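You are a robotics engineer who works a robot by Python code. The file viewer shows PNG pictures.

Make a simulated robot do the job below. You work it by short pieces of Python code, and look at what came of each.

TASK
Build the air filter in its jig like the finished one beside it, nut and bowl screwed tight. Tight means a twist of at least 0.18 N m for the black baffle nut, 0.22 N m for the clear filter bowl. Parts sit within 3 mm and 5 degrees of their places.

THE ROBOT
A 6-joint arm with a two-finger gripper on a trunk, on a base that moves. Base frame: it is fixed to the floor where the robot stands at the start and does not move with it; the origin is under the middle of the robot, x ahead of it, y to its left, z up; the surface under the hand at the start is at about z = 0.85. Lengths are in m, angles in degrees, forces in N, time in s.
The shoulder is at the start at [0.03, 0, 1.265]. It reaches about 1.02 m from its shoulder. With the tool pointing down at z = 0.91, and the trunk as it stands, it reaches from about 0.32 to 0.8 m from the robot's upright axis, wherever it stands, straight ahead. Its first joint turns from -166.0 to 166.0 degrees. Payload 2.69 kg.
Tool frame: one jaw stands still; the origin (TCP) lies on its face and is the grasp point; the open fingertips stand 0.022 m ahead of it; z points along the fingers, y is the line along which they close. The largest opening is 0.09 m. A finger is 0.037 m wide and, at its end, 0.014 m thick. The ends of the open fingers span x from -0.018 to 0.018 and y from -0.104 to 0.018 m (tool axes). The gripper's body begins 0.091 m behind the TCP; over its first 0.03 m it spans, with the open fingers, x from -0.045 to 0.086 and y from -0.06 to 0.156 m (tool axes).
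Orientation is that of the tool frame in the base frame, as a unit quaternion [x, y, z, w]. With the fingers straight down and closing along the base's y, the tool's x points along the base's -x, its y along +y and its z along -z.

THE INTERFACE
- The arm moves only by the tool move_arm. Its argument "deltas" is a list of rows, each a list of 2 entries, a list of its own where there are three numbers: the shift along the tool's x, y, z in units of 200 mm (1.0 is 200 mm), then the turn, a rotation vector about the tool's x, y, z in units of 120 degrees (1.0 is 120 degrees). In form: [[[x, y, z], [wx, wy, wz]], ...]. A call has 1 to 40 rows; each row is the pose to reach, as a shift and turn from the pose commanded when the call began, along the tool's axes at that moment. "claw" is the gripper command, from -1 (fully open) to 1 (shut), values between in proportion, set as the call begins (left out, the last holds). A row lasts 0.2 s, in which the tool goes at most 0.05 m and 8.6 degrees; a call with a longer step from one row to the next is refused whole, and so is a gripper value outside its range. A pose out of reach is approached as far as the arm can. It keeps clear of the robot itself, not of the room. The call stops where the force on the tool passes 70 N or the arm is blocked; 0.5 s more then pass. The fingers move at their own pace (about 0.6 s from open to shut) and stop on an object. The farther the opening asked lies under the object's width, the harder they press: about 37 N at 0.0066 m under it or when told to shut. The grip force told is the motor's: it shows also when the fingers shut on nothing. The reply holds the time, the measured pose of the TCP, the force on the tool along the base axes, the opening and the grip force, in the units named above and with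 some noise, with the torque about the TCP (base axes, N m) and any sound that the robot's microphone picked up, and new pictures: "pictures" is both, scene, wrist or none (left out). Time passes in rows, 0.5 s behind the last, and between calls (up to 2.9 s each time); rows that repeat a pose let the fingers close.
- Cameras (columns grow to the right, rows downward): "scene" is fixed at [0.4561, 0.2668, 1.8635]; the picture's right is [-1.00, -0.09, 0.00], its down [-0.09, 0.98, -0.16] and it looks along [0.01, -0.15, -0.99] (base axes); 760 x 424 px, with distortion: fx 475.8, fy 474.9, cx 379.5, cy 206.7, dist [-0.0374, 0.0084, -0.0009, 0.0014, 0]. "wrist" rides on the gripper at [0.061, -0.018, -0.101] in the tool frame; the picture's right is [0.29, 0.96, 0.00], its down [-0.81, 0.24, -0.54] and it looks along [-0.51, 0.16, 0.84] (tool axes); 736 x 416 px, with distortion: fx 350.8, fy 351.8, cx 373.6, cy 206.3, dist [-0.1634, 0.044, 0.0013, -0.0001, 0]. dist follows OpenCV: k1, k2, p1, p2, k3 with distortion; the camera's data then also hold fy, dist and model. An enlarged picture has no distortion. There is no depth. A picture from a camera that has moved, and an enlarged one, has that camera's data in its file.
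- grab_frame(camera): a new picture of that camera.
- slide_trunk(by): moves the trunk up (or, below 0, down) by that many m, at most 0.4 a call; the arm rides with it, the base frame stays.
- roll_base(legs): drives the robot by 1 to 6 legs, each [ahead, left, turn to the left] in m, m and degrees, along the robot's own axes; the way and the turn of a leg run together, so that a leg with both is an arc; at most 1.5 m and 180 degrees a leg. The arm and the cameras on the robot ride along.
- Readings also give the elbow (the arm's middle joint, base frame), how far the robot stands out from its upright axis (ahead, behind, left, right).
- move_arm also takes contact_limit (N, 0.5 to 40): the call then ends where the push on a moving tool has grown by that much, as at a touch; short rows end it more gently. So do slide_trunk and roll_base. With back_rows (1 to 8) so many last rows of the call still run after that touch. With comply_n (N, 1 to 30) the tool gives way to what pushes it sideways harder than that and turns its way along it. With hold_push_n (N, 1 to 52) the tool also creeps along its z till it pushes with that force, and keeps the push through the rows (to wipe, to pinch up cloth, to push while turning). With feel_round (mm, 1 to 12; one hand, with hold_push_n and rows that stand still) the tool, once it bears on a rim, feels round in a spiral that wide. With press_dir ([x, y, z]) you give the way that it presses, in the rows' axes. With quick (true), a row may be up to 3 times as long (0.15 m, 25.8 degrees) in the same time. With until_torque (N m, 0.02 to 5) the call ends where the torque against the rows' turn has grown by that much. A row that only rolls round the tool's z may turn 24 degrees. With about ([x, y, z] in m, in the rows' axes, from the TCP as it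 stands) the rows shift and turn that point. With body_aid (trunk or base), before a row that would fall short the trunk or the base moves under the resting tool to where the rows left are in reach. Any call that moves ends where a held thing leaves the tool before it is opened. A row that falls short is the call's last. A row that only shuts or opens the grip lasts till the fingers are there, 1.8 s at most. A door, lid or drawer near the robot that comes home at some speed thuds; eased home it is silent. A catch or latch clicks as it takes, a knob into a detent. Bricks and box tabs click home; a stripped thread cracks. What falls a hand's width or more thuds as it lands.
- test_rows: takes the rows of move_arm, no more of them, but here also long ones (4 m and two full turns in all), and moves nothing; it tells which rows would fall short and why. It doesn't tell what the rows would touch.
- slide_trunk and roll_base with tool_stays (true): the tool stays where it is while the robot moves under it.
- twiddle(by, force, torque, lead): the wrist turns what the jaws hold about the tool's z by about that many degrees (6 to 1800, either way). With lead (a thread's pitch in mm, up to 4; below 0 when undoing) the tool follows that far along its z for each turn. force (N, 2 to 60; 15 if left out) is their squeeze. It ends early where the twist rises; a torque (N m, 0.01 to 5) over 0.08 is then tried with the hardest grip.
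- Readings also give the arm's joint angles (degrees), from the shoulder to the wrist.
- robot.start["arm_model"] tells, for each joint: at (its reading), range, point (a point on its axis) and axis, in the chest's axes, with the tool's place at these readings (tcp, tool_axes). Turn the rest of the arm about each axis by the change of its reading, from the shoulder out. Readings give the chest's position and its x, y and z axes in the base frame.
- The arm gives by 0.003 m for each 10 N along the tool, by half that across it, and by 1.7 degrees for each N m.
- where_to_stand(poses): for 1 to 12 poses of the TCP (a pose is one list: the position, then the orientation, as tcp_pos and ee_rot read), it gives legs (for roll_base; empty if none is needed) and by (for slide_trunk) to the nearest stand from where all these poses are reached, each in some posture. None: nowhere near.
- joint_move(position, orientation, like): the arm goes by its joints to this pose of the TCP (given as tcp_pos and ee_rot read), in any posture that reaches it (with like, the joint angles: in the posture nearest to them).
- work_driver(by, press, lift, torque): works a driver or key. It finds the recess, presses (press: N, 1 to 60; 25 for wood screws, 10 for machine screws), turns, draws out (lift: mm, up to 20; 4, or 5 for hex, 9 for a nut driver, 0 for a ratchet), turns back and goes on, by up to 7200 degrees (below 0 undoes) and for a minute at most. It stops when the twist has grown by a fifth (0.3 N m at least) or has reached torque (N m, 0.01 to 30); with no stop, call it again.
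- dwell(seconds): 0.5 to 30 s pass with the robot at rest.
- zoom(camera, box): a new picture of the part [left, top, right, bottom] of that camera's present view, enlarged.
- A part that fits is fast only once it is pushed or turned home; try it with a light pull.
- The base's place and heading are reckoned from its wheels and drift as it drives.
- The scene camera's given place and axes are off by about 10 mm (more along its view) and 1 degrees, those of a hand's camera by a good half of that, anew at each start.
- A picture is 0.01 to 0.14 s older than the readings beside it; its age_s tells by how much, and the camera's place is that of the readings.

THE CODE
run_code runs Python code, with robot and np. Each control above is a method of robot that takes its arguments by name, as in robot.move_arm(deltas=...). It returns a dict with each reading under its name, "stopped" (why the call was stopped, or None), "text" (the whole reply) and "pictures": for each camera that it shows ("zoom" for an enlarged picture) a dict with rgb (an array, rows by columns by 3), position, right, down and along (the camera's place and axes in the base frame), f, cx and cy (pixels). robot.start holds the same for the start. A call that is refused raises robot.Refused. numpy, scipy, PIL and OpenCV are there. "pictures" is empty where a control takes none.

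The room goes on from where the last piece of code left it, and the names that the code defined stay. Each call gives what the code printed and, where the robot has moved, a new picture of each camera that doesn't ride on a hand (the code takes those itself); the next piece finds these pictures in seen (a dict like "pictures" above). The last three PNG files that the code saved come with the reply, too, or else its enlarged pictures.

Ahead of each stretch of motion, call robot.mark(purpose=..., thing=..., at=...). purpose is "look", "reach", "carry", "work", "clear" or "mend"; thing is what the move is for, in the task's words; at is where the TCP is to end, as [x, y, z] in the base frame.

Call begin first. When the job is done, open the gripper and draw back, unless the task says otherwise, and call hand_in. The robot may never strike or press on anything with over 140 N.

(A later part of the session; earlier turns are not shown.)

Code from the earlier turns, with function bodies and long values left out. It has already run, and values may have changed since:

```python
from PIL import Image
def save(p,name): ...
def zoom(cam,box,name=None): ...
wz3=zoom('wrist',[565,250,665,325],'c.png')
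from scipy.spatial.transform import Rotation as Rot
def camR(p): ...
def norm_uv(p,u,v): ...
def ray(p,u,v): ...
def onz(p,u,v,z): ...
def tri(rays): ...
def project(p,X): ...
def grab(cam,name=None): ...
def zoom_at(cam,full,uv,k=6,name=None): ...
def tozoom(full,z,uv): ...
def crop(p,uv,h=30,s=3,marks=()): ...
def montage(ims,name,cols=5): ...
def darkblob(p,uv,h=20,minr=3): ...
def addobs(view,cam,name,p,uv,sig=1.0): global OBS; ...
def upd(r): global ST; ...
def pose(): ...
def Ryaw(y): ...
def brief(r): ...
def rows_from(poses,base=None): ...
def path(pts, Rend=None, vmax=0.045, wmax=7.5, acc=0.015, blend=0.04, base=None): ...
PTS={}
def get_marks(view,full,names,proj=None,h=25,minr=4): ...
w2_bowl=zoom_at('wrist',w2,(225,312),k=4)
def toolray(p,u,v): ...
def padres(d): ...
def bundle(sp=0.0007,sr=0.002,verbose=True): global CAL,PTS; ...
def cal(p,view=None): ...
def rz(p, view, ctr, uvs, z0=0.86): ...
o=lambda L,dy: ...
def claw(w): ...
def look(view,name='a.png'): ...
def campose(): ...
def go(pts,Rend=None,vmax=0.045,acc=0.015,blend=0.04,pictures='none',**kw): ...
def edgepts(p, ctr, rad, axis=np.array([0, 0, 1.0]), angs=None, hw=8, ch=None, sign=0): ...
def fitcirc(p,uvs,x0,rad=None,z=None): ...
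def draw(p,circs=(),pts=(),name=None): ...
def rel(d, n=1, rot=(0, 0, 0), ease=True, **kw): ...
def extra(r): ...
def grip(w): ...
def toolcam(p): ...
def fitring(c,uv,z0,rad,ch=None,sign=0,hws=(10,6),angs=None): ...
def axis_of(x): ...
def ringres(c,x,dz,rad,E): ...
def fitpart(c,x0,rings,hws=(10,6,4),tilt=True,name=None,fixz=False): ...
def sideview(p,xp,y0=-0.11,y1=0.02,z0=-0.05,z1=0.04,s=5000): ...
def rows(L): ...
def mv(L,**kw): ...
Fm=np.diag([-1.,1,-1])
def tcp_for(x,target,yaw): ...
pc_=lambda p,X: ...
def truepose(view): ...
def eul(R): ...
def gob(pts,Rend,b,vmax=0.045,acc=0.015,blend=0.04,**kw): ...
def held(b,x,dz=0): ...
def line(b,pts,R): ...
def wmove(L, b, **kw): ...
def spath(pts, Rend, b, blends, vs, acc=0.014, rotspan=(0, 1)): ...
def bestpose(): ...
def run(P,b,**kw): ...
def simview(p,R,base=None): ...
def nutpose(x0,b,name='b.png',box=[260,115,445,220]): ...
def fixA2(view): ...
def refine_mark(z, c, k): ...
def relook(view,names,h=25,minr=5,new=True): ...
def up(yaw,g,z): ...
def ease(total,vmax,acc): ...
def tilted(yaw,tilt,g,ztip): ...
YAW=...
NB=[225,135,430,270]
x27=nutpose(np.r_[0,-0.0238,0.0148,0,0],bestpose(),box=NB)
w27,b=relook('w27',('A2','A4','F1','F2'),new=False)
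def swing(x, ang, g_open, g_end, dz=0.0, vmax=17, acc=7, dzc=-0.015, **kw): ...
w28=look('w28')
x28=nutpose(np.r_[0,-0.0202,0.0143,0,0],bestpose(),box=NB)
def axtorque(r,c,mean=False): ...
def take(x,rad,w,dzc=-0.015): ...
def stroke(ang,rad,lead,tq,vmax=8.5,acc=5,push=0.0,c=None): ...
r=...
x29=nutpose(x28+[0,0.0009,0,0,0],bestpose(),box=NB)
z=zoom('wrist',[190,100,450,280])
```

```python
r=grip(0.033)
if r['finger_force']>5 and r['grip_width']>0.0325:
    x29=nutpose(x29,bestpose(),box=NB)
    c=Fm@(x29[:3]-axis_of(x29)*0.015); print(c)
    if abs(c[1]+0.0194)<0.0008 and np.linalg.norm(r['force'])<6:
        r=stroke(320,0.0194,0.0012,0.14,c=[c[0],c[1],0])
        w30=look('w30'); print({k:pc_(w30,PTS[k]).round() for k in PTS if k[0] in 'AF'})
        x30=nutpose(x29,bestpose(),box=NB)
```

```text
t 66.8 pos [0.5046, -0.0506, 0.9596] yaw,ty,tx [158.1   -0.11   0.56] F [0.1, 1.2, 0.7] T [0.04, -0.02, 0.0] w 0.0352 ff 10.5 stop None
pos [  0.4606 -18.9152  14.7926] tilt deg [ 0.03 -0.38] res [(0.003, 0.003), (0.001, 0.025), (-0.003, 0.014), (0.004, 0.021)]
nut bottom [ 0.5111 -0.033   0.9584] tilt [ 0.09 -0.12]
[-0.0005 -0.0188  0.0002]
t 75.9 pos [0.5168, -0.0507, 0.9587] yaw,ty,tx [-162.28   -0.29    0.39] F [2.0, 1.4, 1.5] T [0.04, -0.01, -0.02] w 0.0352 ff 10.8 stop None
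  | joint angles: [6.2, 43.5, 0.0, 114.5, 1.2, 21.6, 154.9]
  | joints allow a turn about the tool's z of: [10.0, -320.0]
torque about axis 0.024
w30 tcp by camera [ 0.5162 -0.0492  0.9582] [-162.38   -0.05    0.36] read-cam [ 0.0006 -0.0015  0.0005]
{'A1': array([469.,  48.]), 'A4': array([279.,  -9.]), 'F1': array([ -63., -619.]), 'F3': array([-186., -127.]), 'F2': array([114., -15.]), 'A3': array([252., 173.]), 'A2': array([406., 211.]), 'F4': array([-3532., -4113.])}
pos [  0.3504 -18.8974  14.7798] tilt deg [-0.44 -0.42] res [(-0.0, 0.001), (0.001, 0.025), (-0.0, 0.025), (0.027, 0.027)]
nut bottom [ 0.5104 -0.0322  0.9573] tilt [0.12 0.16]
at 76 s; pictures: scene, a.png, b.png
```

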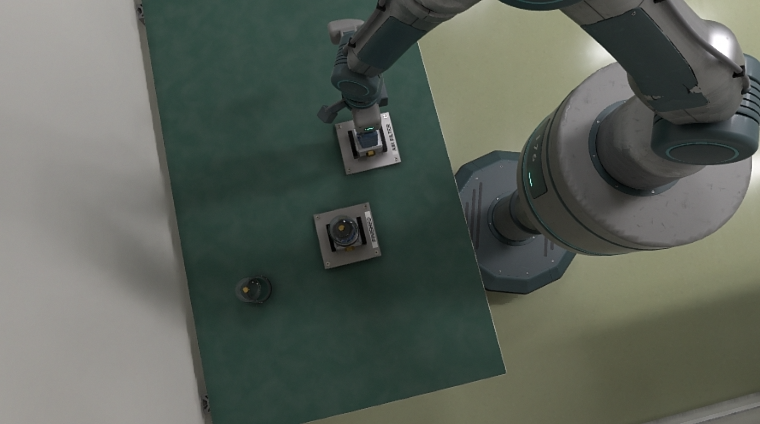

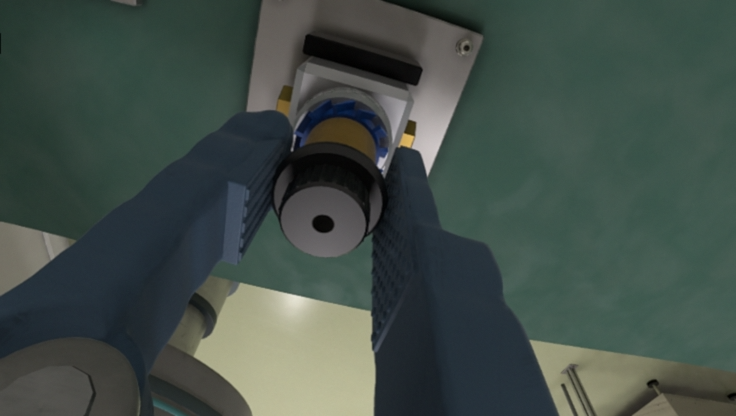

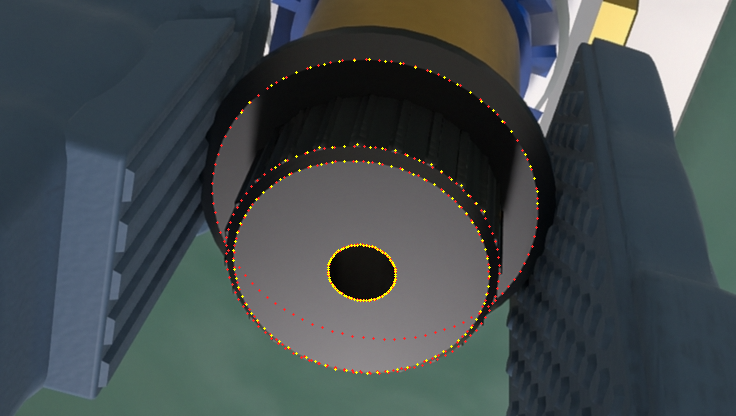

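```python
robot.mark(purpose='work',thing='black baffle nut',at=[float(t) for t in up(158,0.0195,0.958)[0]])
grip(0.045)
r=swing(x30,-320,0.0238,0.0194,vmax=20,acc=8)
w31,b=relook('w31',('A2','A4','F2','F3'))
x31=nutpose(np.r_[0,-0.0194,0.0146,0,0],b,box=NB)
```

```text
t 76.5 pos [0.5165, -0.051, 0.9583] yaw,ty,tx [-162.05   -0.15    0.49] F [-0.1, 0.4, 0.4] T [0.04, 0.04, -0.03] w 0.0453 ff 0.0 stop None
t 80.9 pos [0.5023, -0.0518, 0.9584] yaw,ty,tx [158.21   0.11   0.02] F [0.2, 0.1, -0.7] T [-0.01, 0.0, -0.01] w 0.0453 ff 0.1 stop None
  | joint angles: [6.2, 42.8, 0.0, 116.8, 0.2, 20.4, -164.7]
  | joints allow a turn about the tool's z of: [330.0, 0.0]
w31 tcp by camera [ 0.5024 -0.0508  0.9585] [158.22   0.21   0.17] read-cam [-0.0001 -0.001  -0.0001]
A2 [-0.3  0. ] 1.67 0.003; A4 [ 0.1 -0.1] 1.69 0.001; F2 [0.1 0.1] 1.65 0.001; F3 [-0.   0.1] 1.63 0.003; 
true [ 0.503  -0.0509  0.9586] [158.3    0.16   0.15] corr [-0.     -0.0003 -0.0004  0.001   0.001  -0.001 ] rod [ 0.5107 -0.0329  0.9654]
pos [ -0.5021 -19.6147  15.2263] tilt deg [ 0.09 -0.1 ] res [(0.025, 0.025), (0.001, 0.024), (-0.003, 0.025), (0.026, 0.029)]
nut bottom [ 0.5107 -0.0329  0.9578] tilt [ 0.11 -0.02]
at 81 s; pictures: scene, a.png, m.png, b.png
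```

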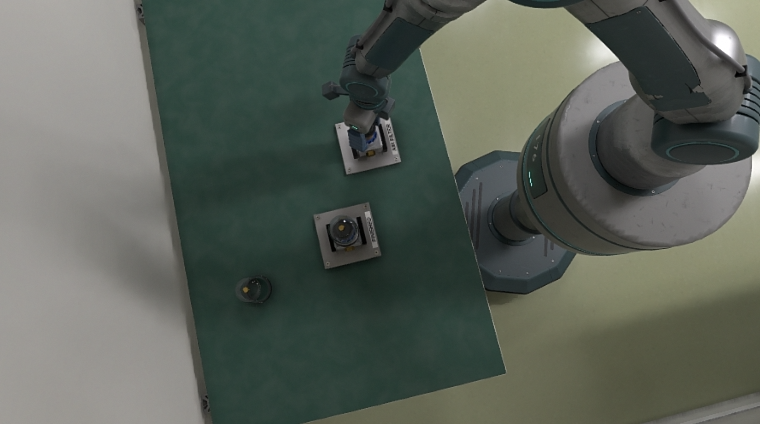

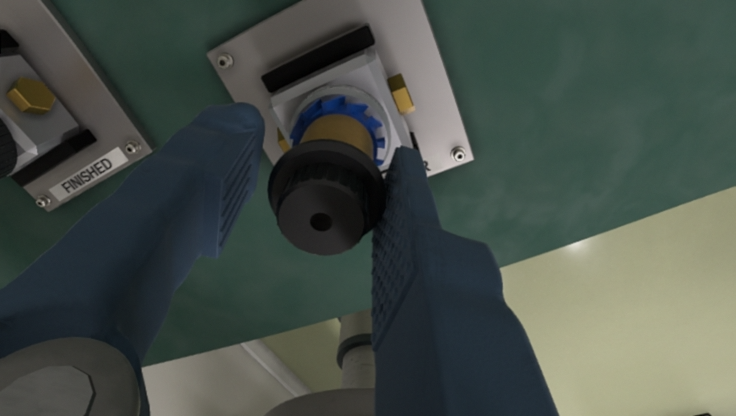

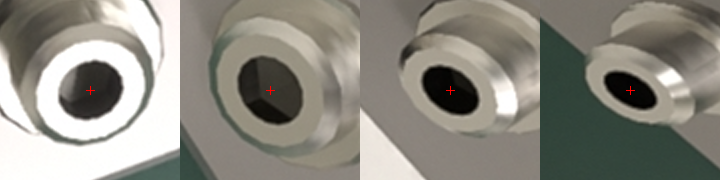

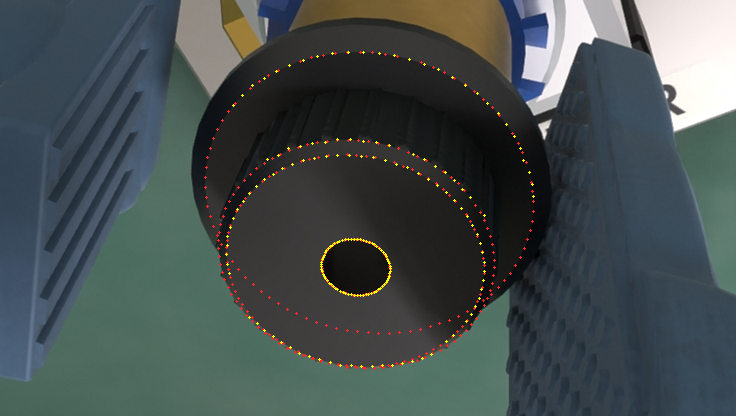

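```python
print('finished nut bottom',PTS['fnut'][2]-0.016)
def nutcycle(x,view,ang=320,back=True):
    robot.mark(purpose='work',thing='black baffle nut',at=[float(t) for t in up(158-ang,0.019,0.957)[0]])
    r=take(x,0.0190,0.033)
    if not(r['finger_force']>5 and r['grip_width']>0.0325): print('no hold'); return x,None
    x=nutpose(np.r_[0,-0.0189,x[2],0,0],bestpose(),box=NB); c=Fm@(x[:3]-axis_of(x)*0.015)
    if abs(c[1]+0.0189)>0.0008 or np.linalg.norm(r['force'])>6: print('off'); return x,None
    r=stroke(ang,0.0189,0.0011,0.14,c=[c[0],c[1],0])
    x=nutpose(x,bestpose(),box=NB)
    if r['stopped'] or not back: return x,None
    robot.mark(purpose='work',thing='black baffle nut',at=[float(t) for t in up(158,0.0194,0.957)[0]])
    grip(0.045)
    r=swing(x,-ang,0.0238,0.0194,vmax=20,acc=8)
    w,b=relook(view,('A2','A4','F2','F3'))
    return nutpose(np.r_[0,-0.0194,x[2],0,0],b,box=NB),b
x32,b=nutcycle(x31,'w32')
```

```text
finished nut bottom 0.9555747167976173
t 81.9 pos [0.504, -0.0509, 0.9595] yaw,ty,tx [158.32  -0.11  -0.02] F [-0.3, 1.2, -0.9] T [-0.05, 0.03, 0.03] w 0.0361 ff 14.4 stop None
  | joint angles: [6.2, 42.6, 0.0, 116.9, -0.1, 20.1, -164.3]
  | joints allow a turn about the tool's z of: [330.0, 0.0]
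pos [ -0.321  -19.1374  14.5252] tilt deg [-0.24 -0.08] res [(0.013, 0.013), (-0.0, 0.024), (-0.002, 0.004), (0.003, 0.029)]
nut bottom [ 0.5114 -0.0329  0.9575] tilt [0.12 0.03]
t 89.9 pos [0.5174, -0.0505, 0.9581] yaw,ty,tx [-161.81   -0.06    0.36] F [-3.3, 0.6, 1.0] T [-0.05, -0.03, 0.05] w 0.0361 ff 14.0 stop None
  | joint angles: [6.2, 43.8, 0.0, 114.2, 1.1, 22.0, 154.7]
  | joints allow a turn about the tool's z of: [10.0, -320.0]
torque about axis -0.007
pos [ -0.2678 -19.2306  14.7791] tilt deg [-0.22 -0.42] res [(0.0, 0.001), (0.002, 0.024), (-0.025, 0.026), (0.016, 0.028)]
nut bottom [ 0.5108 -0.0319  0.957 ] tilt [0.16 0.07]
t 90.8 pos [0.5168, -0.053, 0.9588] yaw,ty,tx [-161.94    0.07    0.45] F [-0.1, 1.3, -0.2] T [0.02, -0.02, 0.02] w 0.0445 ff 0.0 stop None
t 95.2 pos [0.5037, -0.052, 0.9576] yaw,ty,tx [158.1    0.09   0.13] F [0.0, 0.5, 1.1] T [0.01, -0.03, 0.02] w 0.0445 ff 0.1 stop None
  | joint angles: [6.3, 42.9, 0.0, 116.6, 0.3, 20.4, -164.6]
  | joints allow a turn about the tool's z of: [330.0, 0.0]
w32 tcp by camera [ 0.5037 -0.0507  0.9585] [158.16   0.16   0.17] read-cam [ 0.     -0.0013 -0.0009]
A2 [-0.3 -0. ] 1.69 0.003; A4 [0.1 0. ] 1.7 0.001; F2 [-0.  0.] 1.66 0.001; F3 [-0.1  0. ] 1.63 0.002; 
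true [ 0.5036 -0.0513  0.9581] [158.14   0.18   0.16] corr [ 0.0006 -0.0002  0.0003 -0.0002  0.      0.0004] rod [ 0.5107 -0.0329  0.9654]
pos [  0.2365 -19.8546  14.8496] tilt deg [ 0.05 -0.15] res [(0.023, 0.023), (0.0, 0.024), (0.0, 0.025), (0.001, 0.025)]
nut bottom [ 0.5108 -0.0328  0.957 ] tilt [0.19 0.  ]
at 95 s; pictures: scene, a.png, m.png, b.png
```

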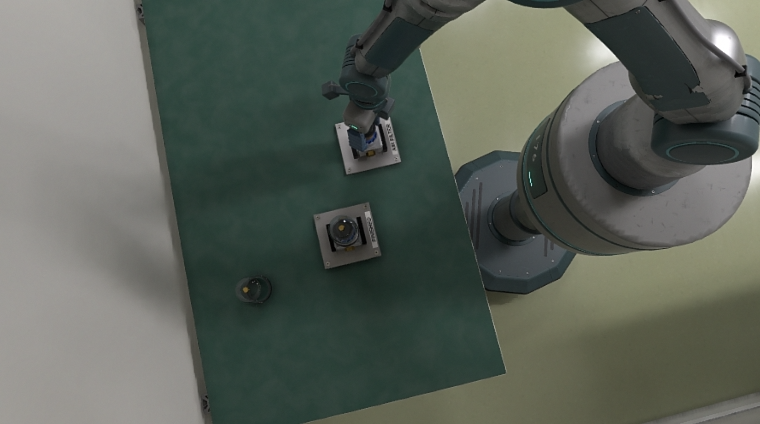

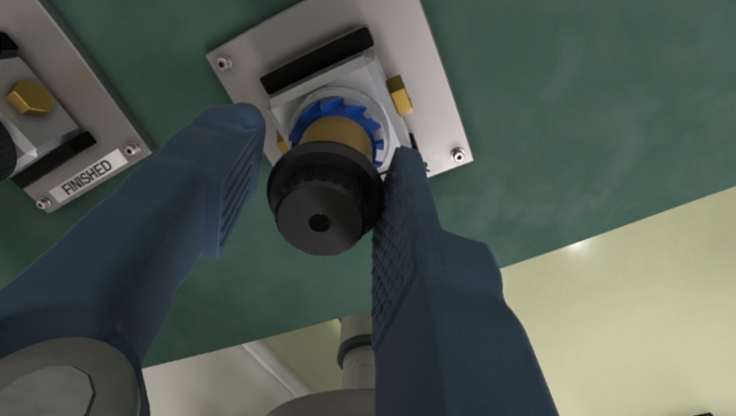

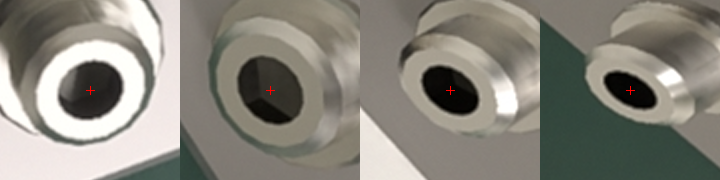

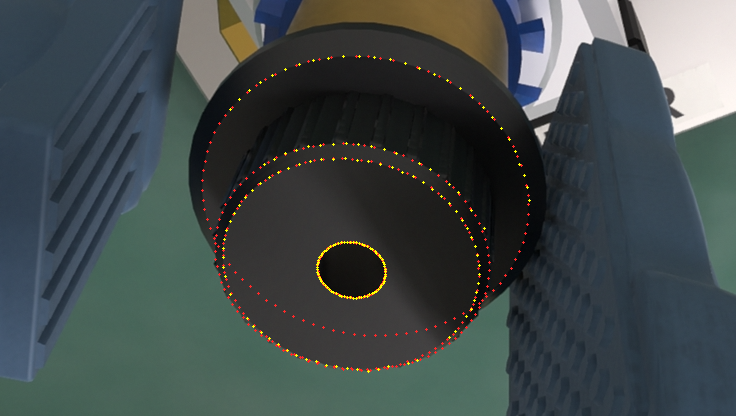

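```python
x33,b=nutcycle(x32,'w33')
```

```text
t 96.1 pos [0.504, -0.0498, 0.9575] yaw,ty,tx [158.1   -0.22  -0.04] F [1.3, -0.7, 0.2] T [-0.1, 0.03, -0.01] w 0.0359 ff 14.5 stop None
  | joint angles: [6.2, 42.8, 0.0, 116.9, 0.0, 19.9, -164.1]
  | joints allow a turn about the tool's z of: [330.0, 0.0]
pos [  0.3314 -19.1156  14.9821] tilt deg [-0.13 -0.05] res [(0.025, 0.025), (0.0, 0.025), (-0.002, 0.025), (0.003, 0.024)]
nut bottom [ 0.5111 -0.0328  0.9565] tilt [-0.04  0.02]
t 104.1 pos [0.5167, -0.0521, 0.9574] yaw,ty,tx [-161.94   -0.29    0.39] F [-0.5, -0.9, 1.2] T [-0.02, -0.05, 0.02] w 0.0359 ff 14.3 stop None
  | joint angles: [6.2, 43.8, 0.0, 114.5, 0.9, 21.3, 155.0]
  | joints allow a turn about the tool's z of: [10.0, -330.0]
torque about axis 0.005
pos [  0.1948 -19.1206  15.1458] tilt deg [-0.56 -0.29] res [(-0.0, 0.0), (-0.001, 0.024), (-0.004, 0.026), (0.025, 0.025)]
nut bottom [ 0.511  -0.0332  0.9562] tilt [0.13 0.14]
t 104.9 pos [0.5168, -0.0524, 0.9574] yaw,ty,tx [-162.05   -0.19    0.26] F [0.4, -2.8, -0.5] T [0.01, 0.01, 0.01] w 0.0446 ff 0.1 stop None
t 109.4 pos [0.5027, -0.0514, 0.9565] yaw,ty,tx [157.99   0.    -0.  ] F [0.6, -0.2, -0.8] T [0.01, 0.0, 0.04] w 0.0446 ff 0.1 stop None
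  | joint angles: [6.2, 43.0, 0.0, 116.7, 0.2, 20.2, -164.5]
  | joints allow a turn about the tool's z of: [330.0, 0.0]
w33 tcp by camera [ 0.5032 -0.0502  0.9572] [158.17   0.19   0.2 ] read-cam [-0.0005 -0.0012 -0.0007]
A2 [-0.2  0.1] 1.67 0.004; A4 [ 0.1 -0. ] 1.7 0.001; F2 [ 0. -0.] 1.66 0.0; F3 [0.  0.1] 1.64 0.003; 
true [ 0.5033 -0.0506  0.9571] [157.99   0.18   0.12] corr [ 0.0004 -0.0002 -0.      0.0003 -0.0005  0.0033] rod [ 0.5107 -0.0328  0.9654]
pos [ -0.338  -19.4332  15.0161] tilt deg [ 0.04 -0.13] res [(0.026, 0.026), (0.0, 0.024), (-0.002, 0.026), (0.015, 0.028)]
nut bottom [ 0.5109 -0.0327  0.9562] tilt [0.19 0.01]
at 109 s; pictures: scene, a.png, m.png, b.png
```

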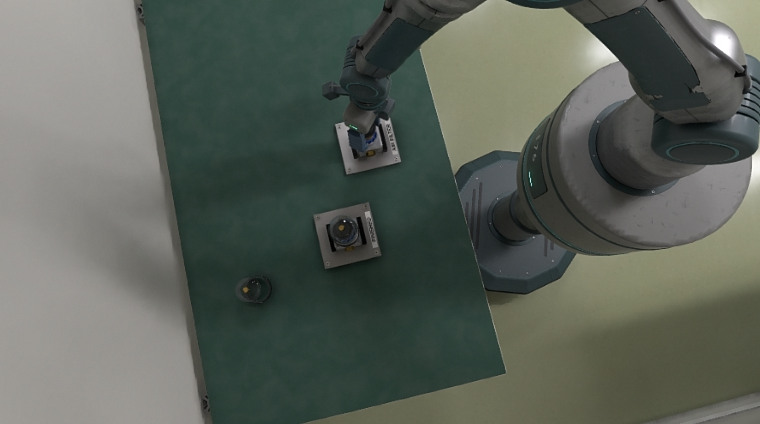

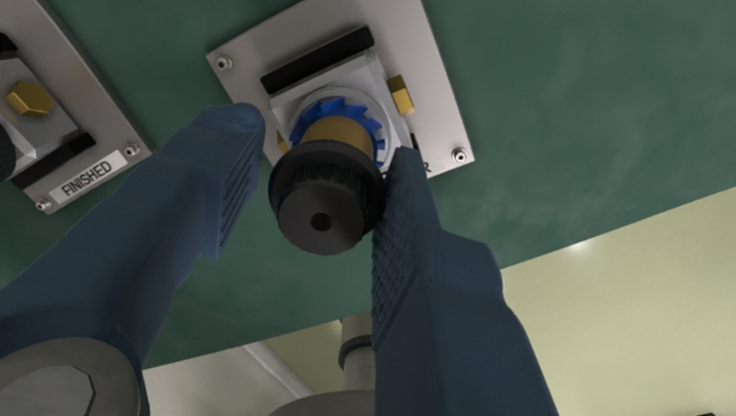

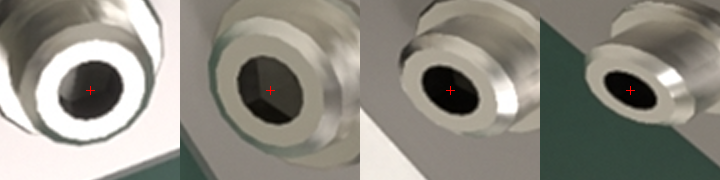

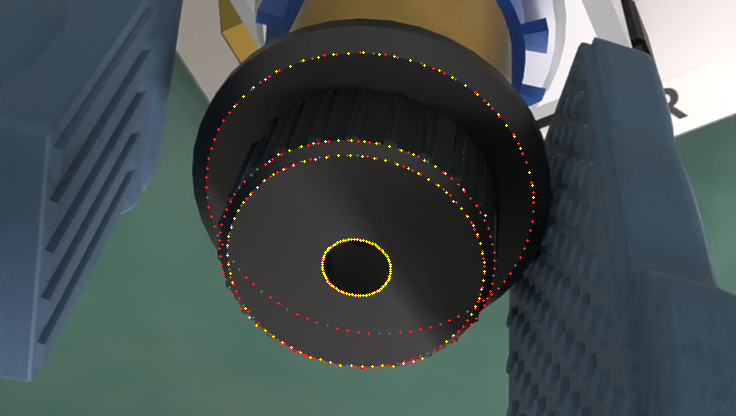

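```python
robot.mark(purpose='work',thing='black baffle nut',at=[float(t) for t in up(-90,0.019,0.9565)[0]])
r=take(x33,0.0190,0.033)
x=nutpose(np.r_[0,-0.0189,x33[2],0,0],bestpose(),box=NB); c=Fm@(x[:3]-axis_of(x)*0.015); c[2]=0
def turn(steps,c,lead,tq,hold=0):
    A=np.cumsum(steps); A=np.r_[A,[A[-1]]*hold]
    r=mv([((0,0,lead*a/360),(0,0,a)) for a in A],about=[float(t) for t in c],until_torque=tq); print('torque about axis',axtorque(r,c)); return r
if r['finger_force']>5:
    r=turn([4]+[8.5]*13+[6,5]+[4]*24,c,0.001,0.11)
    x34=nutpose(x,bestpose(),box=NB); w34=look('w34'); print({k:pc_(w34,PTS[k]).round() for k in PTS if k[0] in 'AF'})
```

```text
t 110.3 pos [0.5044, -0.0506, 0.9556] yaw,ty,tx [158.21  -0.27   0.18] F [0.2, -2.5, 0.5] T [0.01, -0.03, -0.05] w 0.0352 ff 10.6 stop None
  | joint angles: [6.2, 43.0, 0.0, 116.8, 0.6, 19.8, -165.0]
  | joints allow a turn about the tool's z of: [330.0, 0.0]
pos [  0.3567 -18.7605  15.1893] tilt deg [-0.21 -0.41] res [(0.024, 0.024), (0.0, 0.023), (-0.016, 0.023), (0.029, 0.03)]
nut bottom [ 0.5112 -0.0324  0.9555] tilt [0.15 0.1 ]
t 118.7 pos [0.5267, -0.0236, 0.9559] yaw,ty,tx [-63.44  -0.16   0.04] F [-0.2, -2.1, 0.5] T [0.03, -0.13, 0.02] w 0.0352 ff 10.8 stop None
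  | joint angles: [2.9, 44.5, 0.0, 112.8, 0.2, 22.5, 60.4]
  | joints allow a turn about the tool's z of: [110.0, -230.0]
torque about axis -0.013
pos [  0.2144 -18.6351  15.2316] tilt deg [-0.34  0.14] res [(0.001, 0.002), (0.001, 0.027), (0.002, 0.009), (0.003, 0.022)]
nut bottom [ 0.5101 -0.0325  0.9552] tilt [-0.14  0.37]
w34 tcp by camera [ 0.5266 -0.0242  0.9562] [-63.53  -0.07  -0.06] read-cam [ 0.0001  0.0006 -0.0003]
{'A1': array([392., 216.]), 'A4': array([476.,  73.]), 'F1': array([697.,   6.]), 'F3': array([ 1726., -2314.]), 'F2': array([ 544., -113.]), 'A3': array([289., -18.]), 'A2': array([236., 155.]), 'F4': array([1639., -883.])}
at 119 s; pictures: scene, b.png, a.png
```

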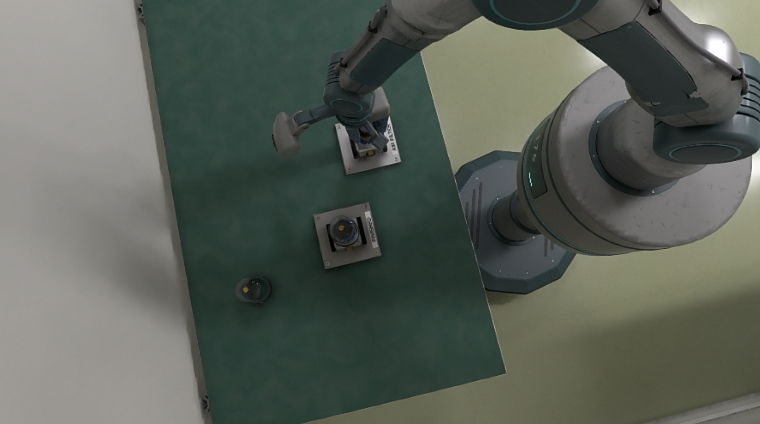

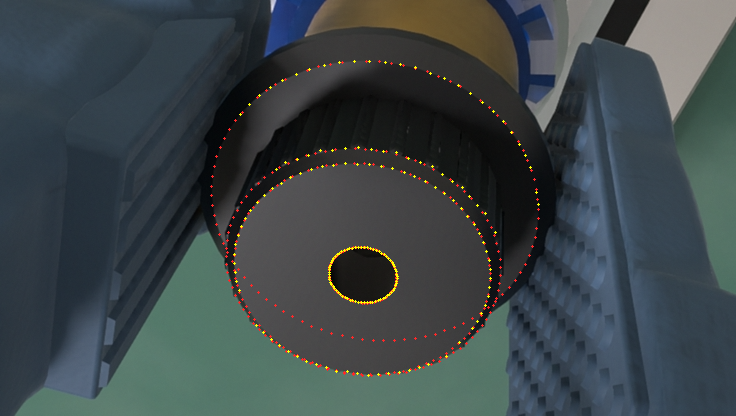

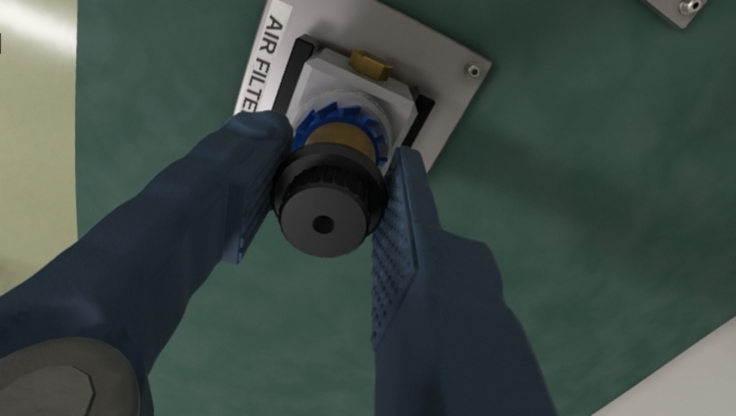

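```python
r=turn([3.4]*30,c,0.001,0.11)
x35=nutpose(x34,bestpose(),box=NB); w35=look('w35'); print({k:pc_(w35,PTS[k]).round() for k in PTS if k[0] in 'AF'})
```

```text
t 123.0 pos [0.5262, -0.0429, 0.9575] yaw,ty,tx [-121.95   -0.25    0.27] F [-0.1, 1.3, 0.0] T [-0.01, 0.02, -0.01] w 0.0352 ff 10.7 stop stopped in row 18: the torque grew by the amount asked; the commanded pose is now the measured one
  | joint angles: [5.1, 44.5, 0.0, 112.8, 0.8, 22.3, 116.1]
  | joints allow a turn about the tool's z of: [50.0, -290.0]
  | stopped in row 18: the torque grew by the amount asked; the commanded pose is now the measured one
torque about axis 0.01
pos [  0.1427 -18.64    15.1391] tilt deg [-0.59  0.03] res [(0.003, 0.003), (0.002, 0.023), (0.0, 0.027), (0.028, 0.028)]
nut bottom [ 0.5105 -0.0331  0.9568] tilt [0.09 0.3 ]
w35 tcp by camera [ 0.5268 -0.0424  0.9578] [-121.86   -0.25    0.11] read-cam [-0.0006 -0.0005 -0.0003]
{'A1': array([470., 136.]), 'A4': array([375., -27.]), 'F1': array([ 519., -965.]), 'F3': array([-2192., -5052.]), 'F2': array([ 227., -197.]), 'A3': array([219.,  94.]), 'A2': array([327., 219.]), 'F4': array([ -10611., -109539.])}
at 123 s; pictures: scene, b.png, a.png
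```

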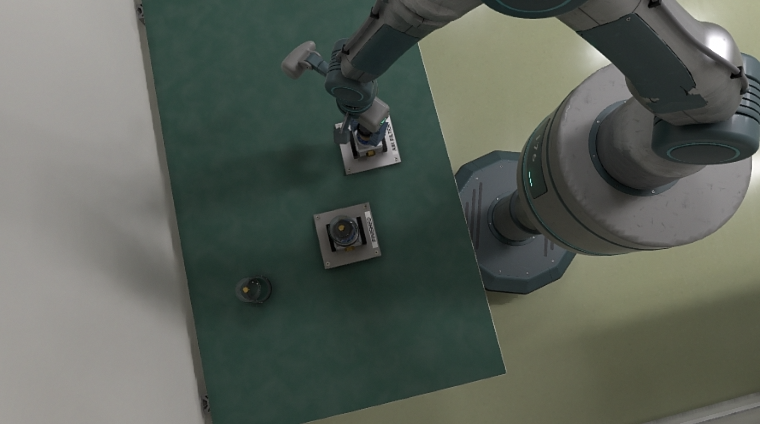

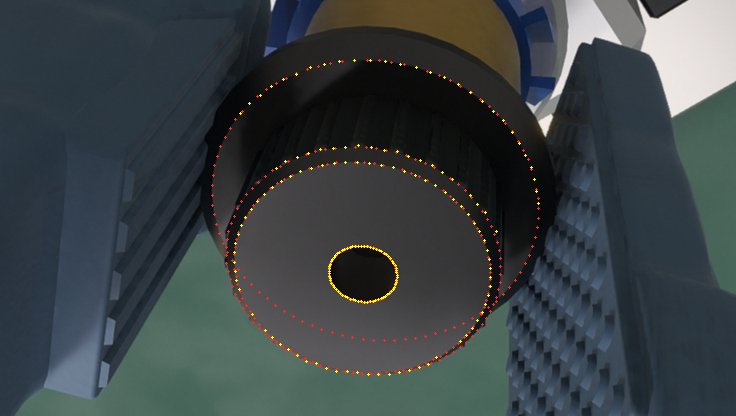

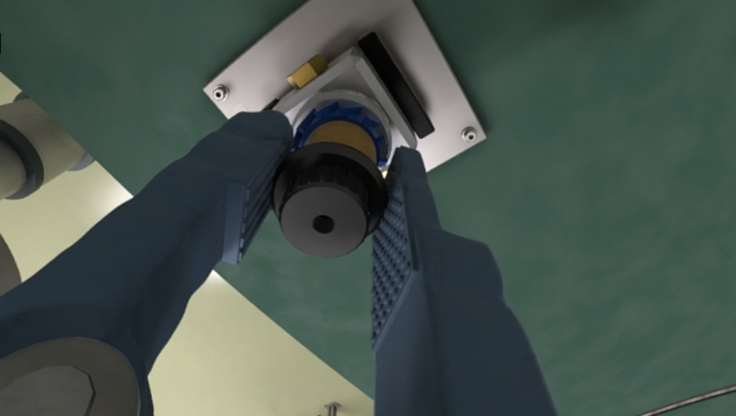

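```python
w35,b=relook('w35',('A1','A3'),new=False); print(held(b,x35,-0.016))
robot.mark(purpose='work',thing='black baffle nut',at=[float(t) for t in up(-135,0.0185,0.9565)[0]])
r=mv([((0,-0.0004,0),(0,0,0))],claw=claw(0.030))
x36=nutpose(x35,bestpose(),box=NB); c=Fm@(x36[:3]-axis_of(x36)*0.015); c[2]=0
kn0=zoom('wrist',NB)
r=turn([1.0]*5,c,0.001,0.27,hold=0)
kn1=zoom('wrist',NB)
montage([np.clip(np.array(k['rgb'])*3.0,0,255).astype(np.uint8) for k in (kn0,kn1)],'a.png',1)
```

```text
A1 [-0.  -1.4] 1.7 0.006; A3 [0. 0.] 1.69 0.001; 
true [ 0.5267 -0.0423  0.9566] [-121.85   -0.25    0.15] corr [-0.0002 -0.0007  0.001   0.0006 -0.0001 -0.0004] rod [ 0.5107 -0.0328  0.9656]
(array([ 0.5107, -0.0327,  0.9557]), array([0.0016, 0.006 , 1.    ]))
t 123.6 pos [0.5261, -0.0428, 0.9575] yaw,ty,tx [-122.1    -0.25    0.27] F [-0.3, 0.9, 0.5] T [-0.1, -0.07, -0.08] w 0.035 ff 24.2 stop None
  | joint angles: [5.1, 44.5, 0.0, 112.8, 0.7, 22.3, 116.3]
  | joints allow a turn about the tool's z of: [50.0, -290.0]
pos [  0.1262 -18.4717  15.217 ] tilt deg [-0.69  0.04] res [(0.002, 0.022), (-0.0, 0.026), (-0.003, 0.024), (0.002, 0.026)]
nut bottom [ 0.5106 -0.033   0.9568] tilt [0.15 0.39]
t 125.7 pos [0.5261, -0.0448, 0.9558] yaw,ty,tx [-126.77   -0.1     0.31] F [1.4, 0.8, 0.4] T [0.03, -0.01, 0.11] w 0.0344 ff 24.3 stop None
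  | joint angles: [5.2, 44.4, 0.0, 112.9, 0.7, 22.2, 120.8]
  | joints allow a turn about the tool's z of: [50.0, -290.0]
torque about axis 0.137
at 126 s; pictures: scene, m.png, b.png, a.png
```

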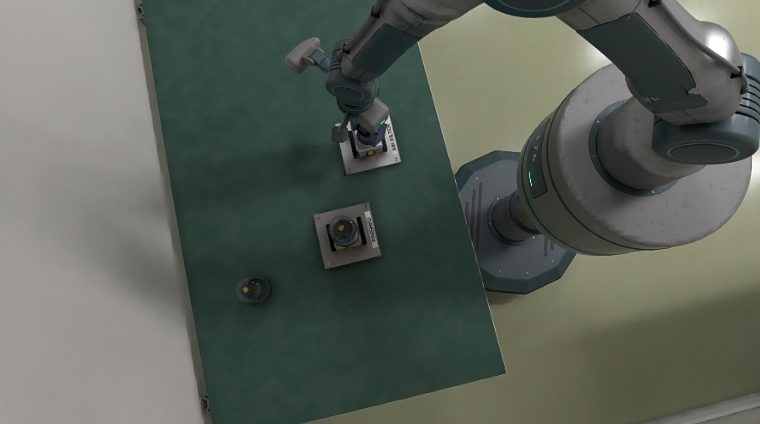

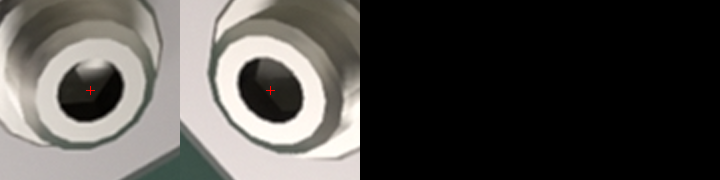

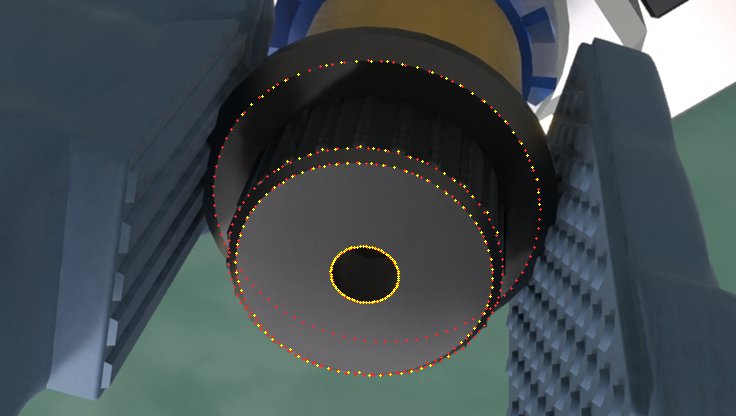

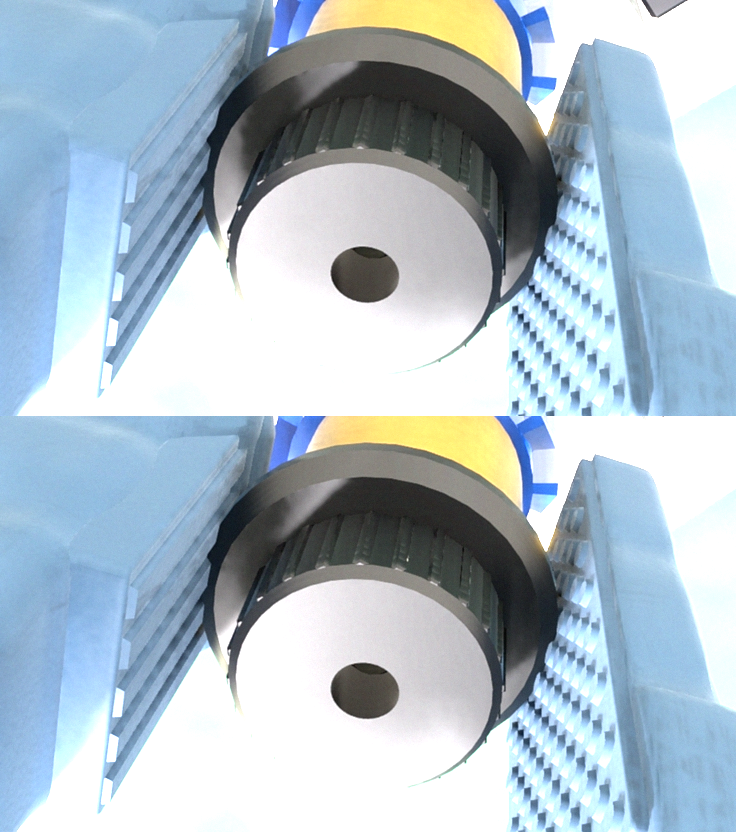

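```python
r=turn([1.0]*8,c,0.001,0.2)
kn2=zoom('wrist',NB)
montage([np.clip(np.array(k['rgb'])*2.5,0,255).astype(np.uint8) for k in (kn1,kn2)],'a.png',1)
```

```text
t 127.4 pos [0.5238, -0.0445, 0.9557] yaw,ty,tx [-134.1    -0.23    0.35] F [1.4, -0.1, 1.1] T [0.01, 0.01, 0.21] w 0.0344 ff 24.1 stop None
  | joint angles: [5.4, 44.3, 0.0, 113.2, 0.7, 22.1, 128.0]
  | joints allow a turn about the tool's z of: [40.0, -300.0]
torque about axis 0.226
at 127 s; pictures: scene, a.png
```

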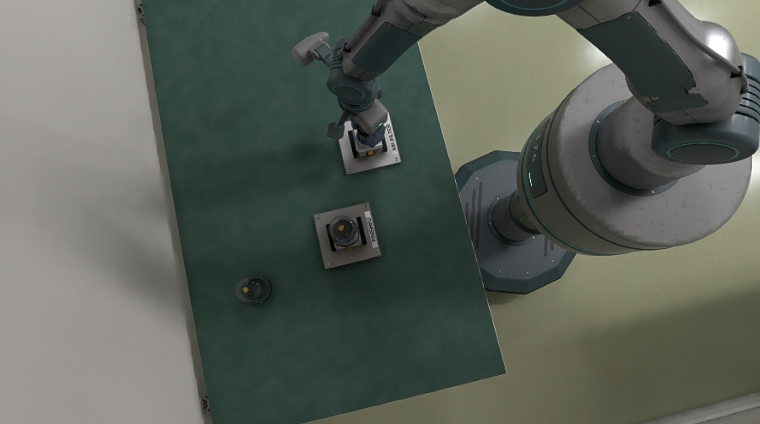

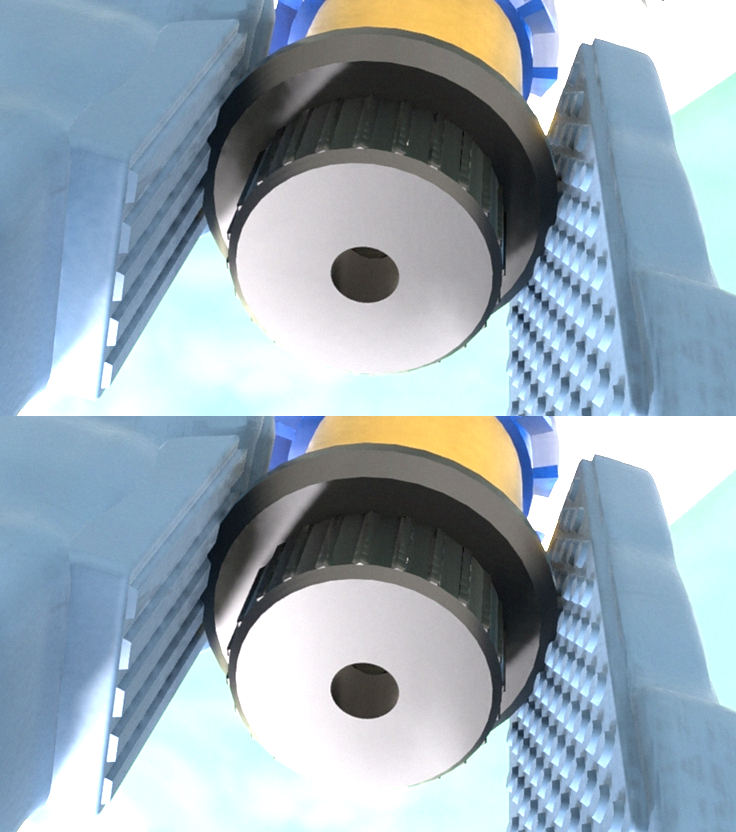

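```python
r=turn([1.0]*4+[0.5],c,0.001,0.16)
kn3=zoom('wrist',NB)
montage([np.clip(np.array(k['rgb'])*2.5,0,255).astype(np.uint8) for k in (kn2,kn3)],'a.png',1)
sz_bowl2=zoom('scene',[220,268,290,313],'b.png'); print(project(cal(sz_bowl2,'s0'),PTS['bdrain']),PTS['bdrain'])
Bw=PTS['bdrain']; F=PTS['fdrain']
def silr(p,view,ctr,uvs):
    out=[]
    for uv in uvs:
        o_,d=ray(cal(p,view),*uv); n=np.array([-d[1],d[0]])/np.hypot(d[0],d[1]); t=((ctr[:2]-o_[:2])@d[:2])/(d[:2]@d[:2])
        out.append((round(abs((ctr[:2]-o_[:2])@n)*2000,1),round(o_[2]+t*d[2],4)))
    return out
print(silr(w2_bowl,'w2',Bw,[(268,250),(305,188),(340,128),(445,290),(475,215),(500,160)]))
print(silr(wz3,'w0',Bw,[(300,270),(250,212),(485,235),(420,155)]))
draw(cal(w2_bowl,'w2'),[(np.r_[Bw[:2],0.8493],0.0295),(np.r_[Bw[:2],0.8613],0.0295),(np.r_[Bw[:2],0.930],0.026),(np.r_[Bw[:2],0.9385],0.005)],name='c.png');
```

```text
t 129.2 pos [0.5226, -0.0472, 0.9562] yaw,ty,tx [-138.67   -0.2     0.44] F [-1.1, 0.8, -0.5] T [-0.02, -0.08, 0.17] w 0.0348 ff 24.9 stop None
  | joint angles: [5.6, 44.3, 0.0, 113.3, 1.0, 22.1, 132.1]
  | joints allow a turn about the tool's z of: [40.0, -300.0]
torque about axis 0.165
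[291.1795 203.4939] [0.7131 0.3085 0.9488]
[(np.float64(51.9), np.float64(0.9262)), (np.float64(50.7), np.float64(0.9031)), (np.float64(50.0), np.float64(0.8782)), (np.float64(50.0), np.float64(0.921)), (np.float64(50.1), np.float64(0.8927)), (np.float64(52.0), np.float64(0.8692))]
[(np.float64(48.1), np.float64(0.9082)), (np.float64(50.4), np.float64(0.8809)), (np.float64(52.6), np.float64(0.9256)), (np.float64(56.9), np.float64(0.8914))]
at 129 s; pictures: scene, a.png, b.png, c.png
```

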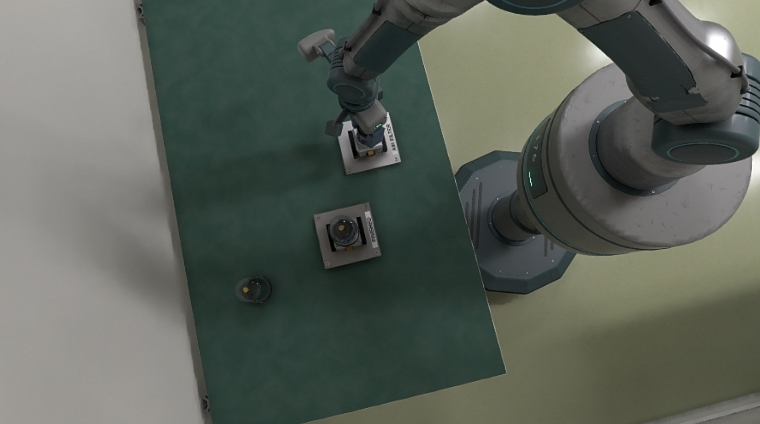

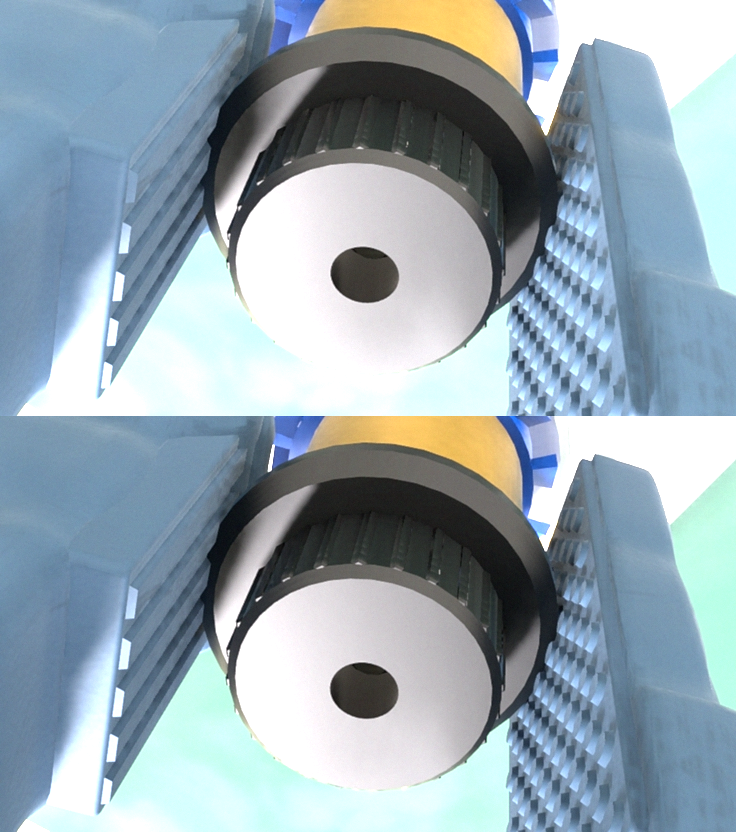

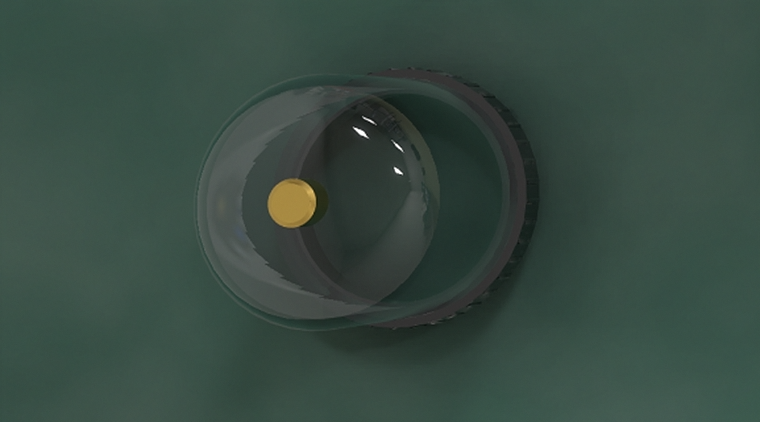

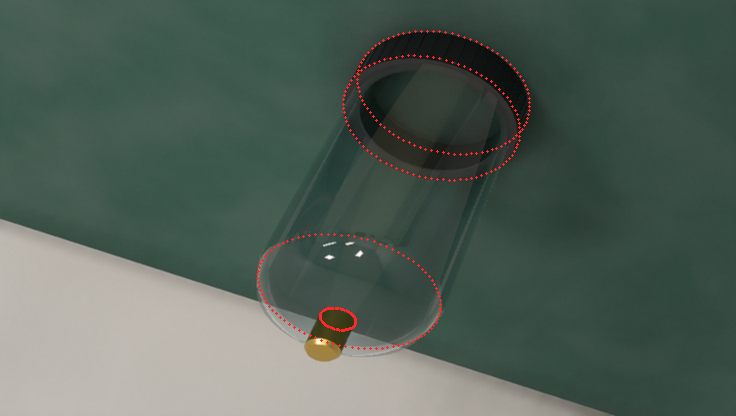

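```python
robot.mark(purpose='work',thing='black baffle nut',at=[float(t) for t in up(-155,0.0185,0.956)[0]])
r=turn([1.5]*6,c,0.001,0.18,hold=3)
kn4=zoom('wrist',NB)
montage([np.clip(np.array(k['rgb'])*2.5,0,255).astype(np.uint8) for k in (kn3,kn4)],'a.png',1)
print(r['text'])
```

```text
t 131.1 pos [0.5224, -0.0492, 0.9564] yaw,ty,tx [-143.75   -0.      0.36] F [-1.1, 3.2, 1.1] T [-0.01, 0.01, -0.03] w 0.0348 ff 24.6 stop stopped in row 4: the torque grew by the amount asked; the commanded pose is now the measured one
  | joint angles: [5.8, 44.3, 0.0, 113.4, 1.1, 22.1, 136.9]
  | joints allow a turn about the tool's z of: [30.0, -310.0]
  | stopped in row 4: the torque grew by the amount asked; the commanded pose is now the measured one
torque about axis -0.01
t: 131.1
tcp_pos: [0.5224, -0.0492, 0.9564]
ee_rot: [0.95, 0.311, 0.001, -0.003]
force: [-1.1, 3.2, 1.1]
ft_torque: [-0.01, 0.01, -0.03]
grip_width: 0.0348
finger_force: 24.6
joint angles: [5.8, 44.3, 0.0, 113.4, 1.1, 22.1, 136.9]
elbow: [0.342, -0.0311, 1.5251]
joints allow a turn about the tool's z of: [30.0, -310.0]
trunk travel left (down, up): [-0.333, 0.207]
robot x, y, heading: [-0.0005, 0.0016, 0.1]
stands out: [0.644, 0.27, 0.27, 0.27]
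chest position: [0.0038, -0.0007, 1.2644]
chest axes: [[1.0, 0.0, -0.0032], [0.0, 1.0, 0.0001], [0.0032, -0.0001, 1.0]]
stopped in row 4: the torque grew by the amount asked; the commanded pose is now the measured one
at 131 s; pictures: scene, a.png
```

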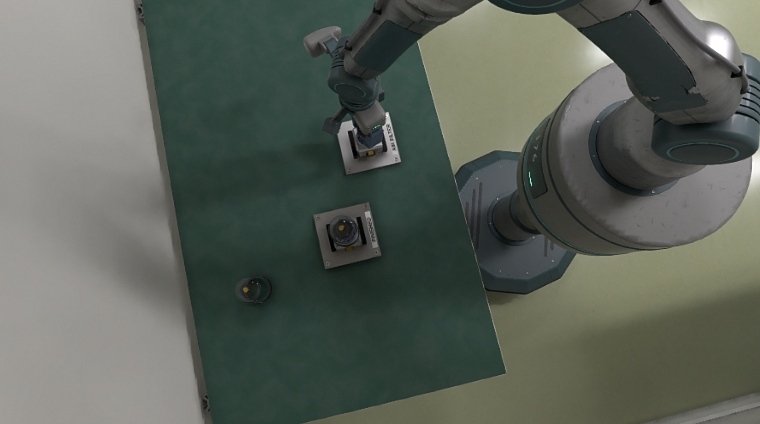

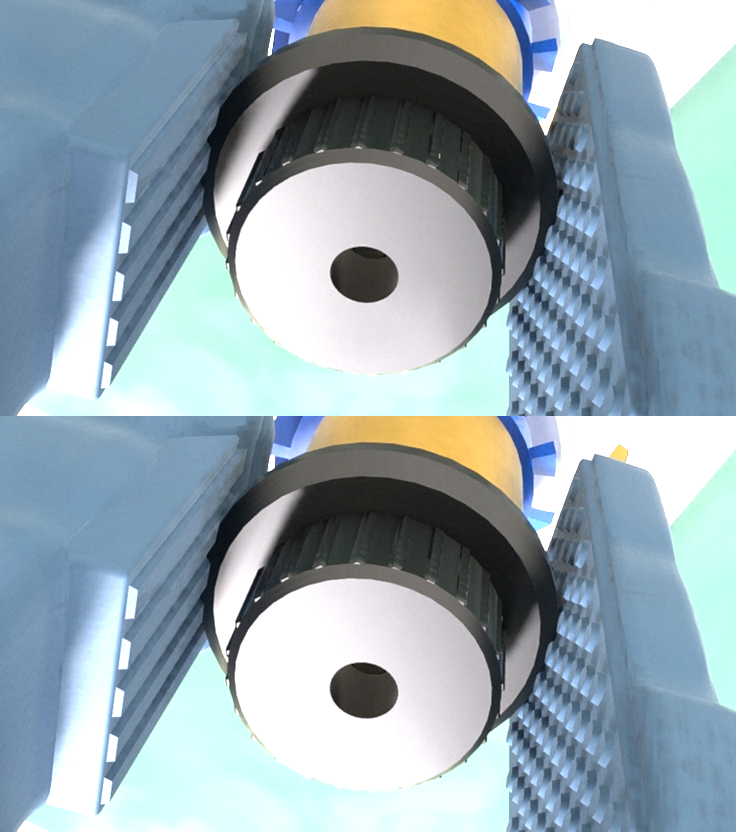

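```python
r=turn([0.7]*14,c,0.001,0.25)
kn5=zoom('wrist',NB)
montage([np.clip(np.array(k['rgb'])*2.5,0,255).astype(np.uint8) for k in (kn4,kn5)],'c.png',1)
w37,b=relook('w37',('A1',)); x37=nutpose(x36,b,box=NB)
```

```text
t 132.1 pos [0.5223, -0.0493, 0.9564] yaw,ty,tx [-144.11   -0.04    0.25] F [-0.2, -0.1, 0.5] T [0.1, 0.01, -0.14] w 0.0348 ff 24.6 stop stopped in row 4: the torque grew by the amount asked; the commanded pose is now the measured one
  | joint angles: [5.8, 44.3, 0.0, 113.4, 1.0, 22.2, 137.4]
  | joints allow a turn about the tool's z of: [30.0, -310.0]
  | stopped in row 4: the torque grew by the amount asked; the commanded pose is now the measured one
torque about axis -0.144
w37 tcp by camera [ 0.5216 -0.0476  0.9556] [-144.2     0.18    0.36] read-cam [ 0.0007 -0.0017  0.0008]
A1 [-0.3 -1.2] 1.68 0.002; 
true [ 0.5219 -0.0477  0.9557] [-144.2     0.16    0.35] corr [ 0.0002 -0.     -0.0001  0.0001  0.0004  0.0001] rod [ 0.5106 -0.0328  0.9656]
pos [  0.1061 -18.5758  15.2806] tilt deg [-0.36 -0.29] res [(0.001, 0.001), (0.001, 0.023), (-0.005, 0.028), (0.032, 0.032)]
nut bottom [ 0.5109 -0.0329  0.9551] tilt [0.27 0.1 ]
at 132 s; pictures: scene, a.png, m.png, b.png
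```

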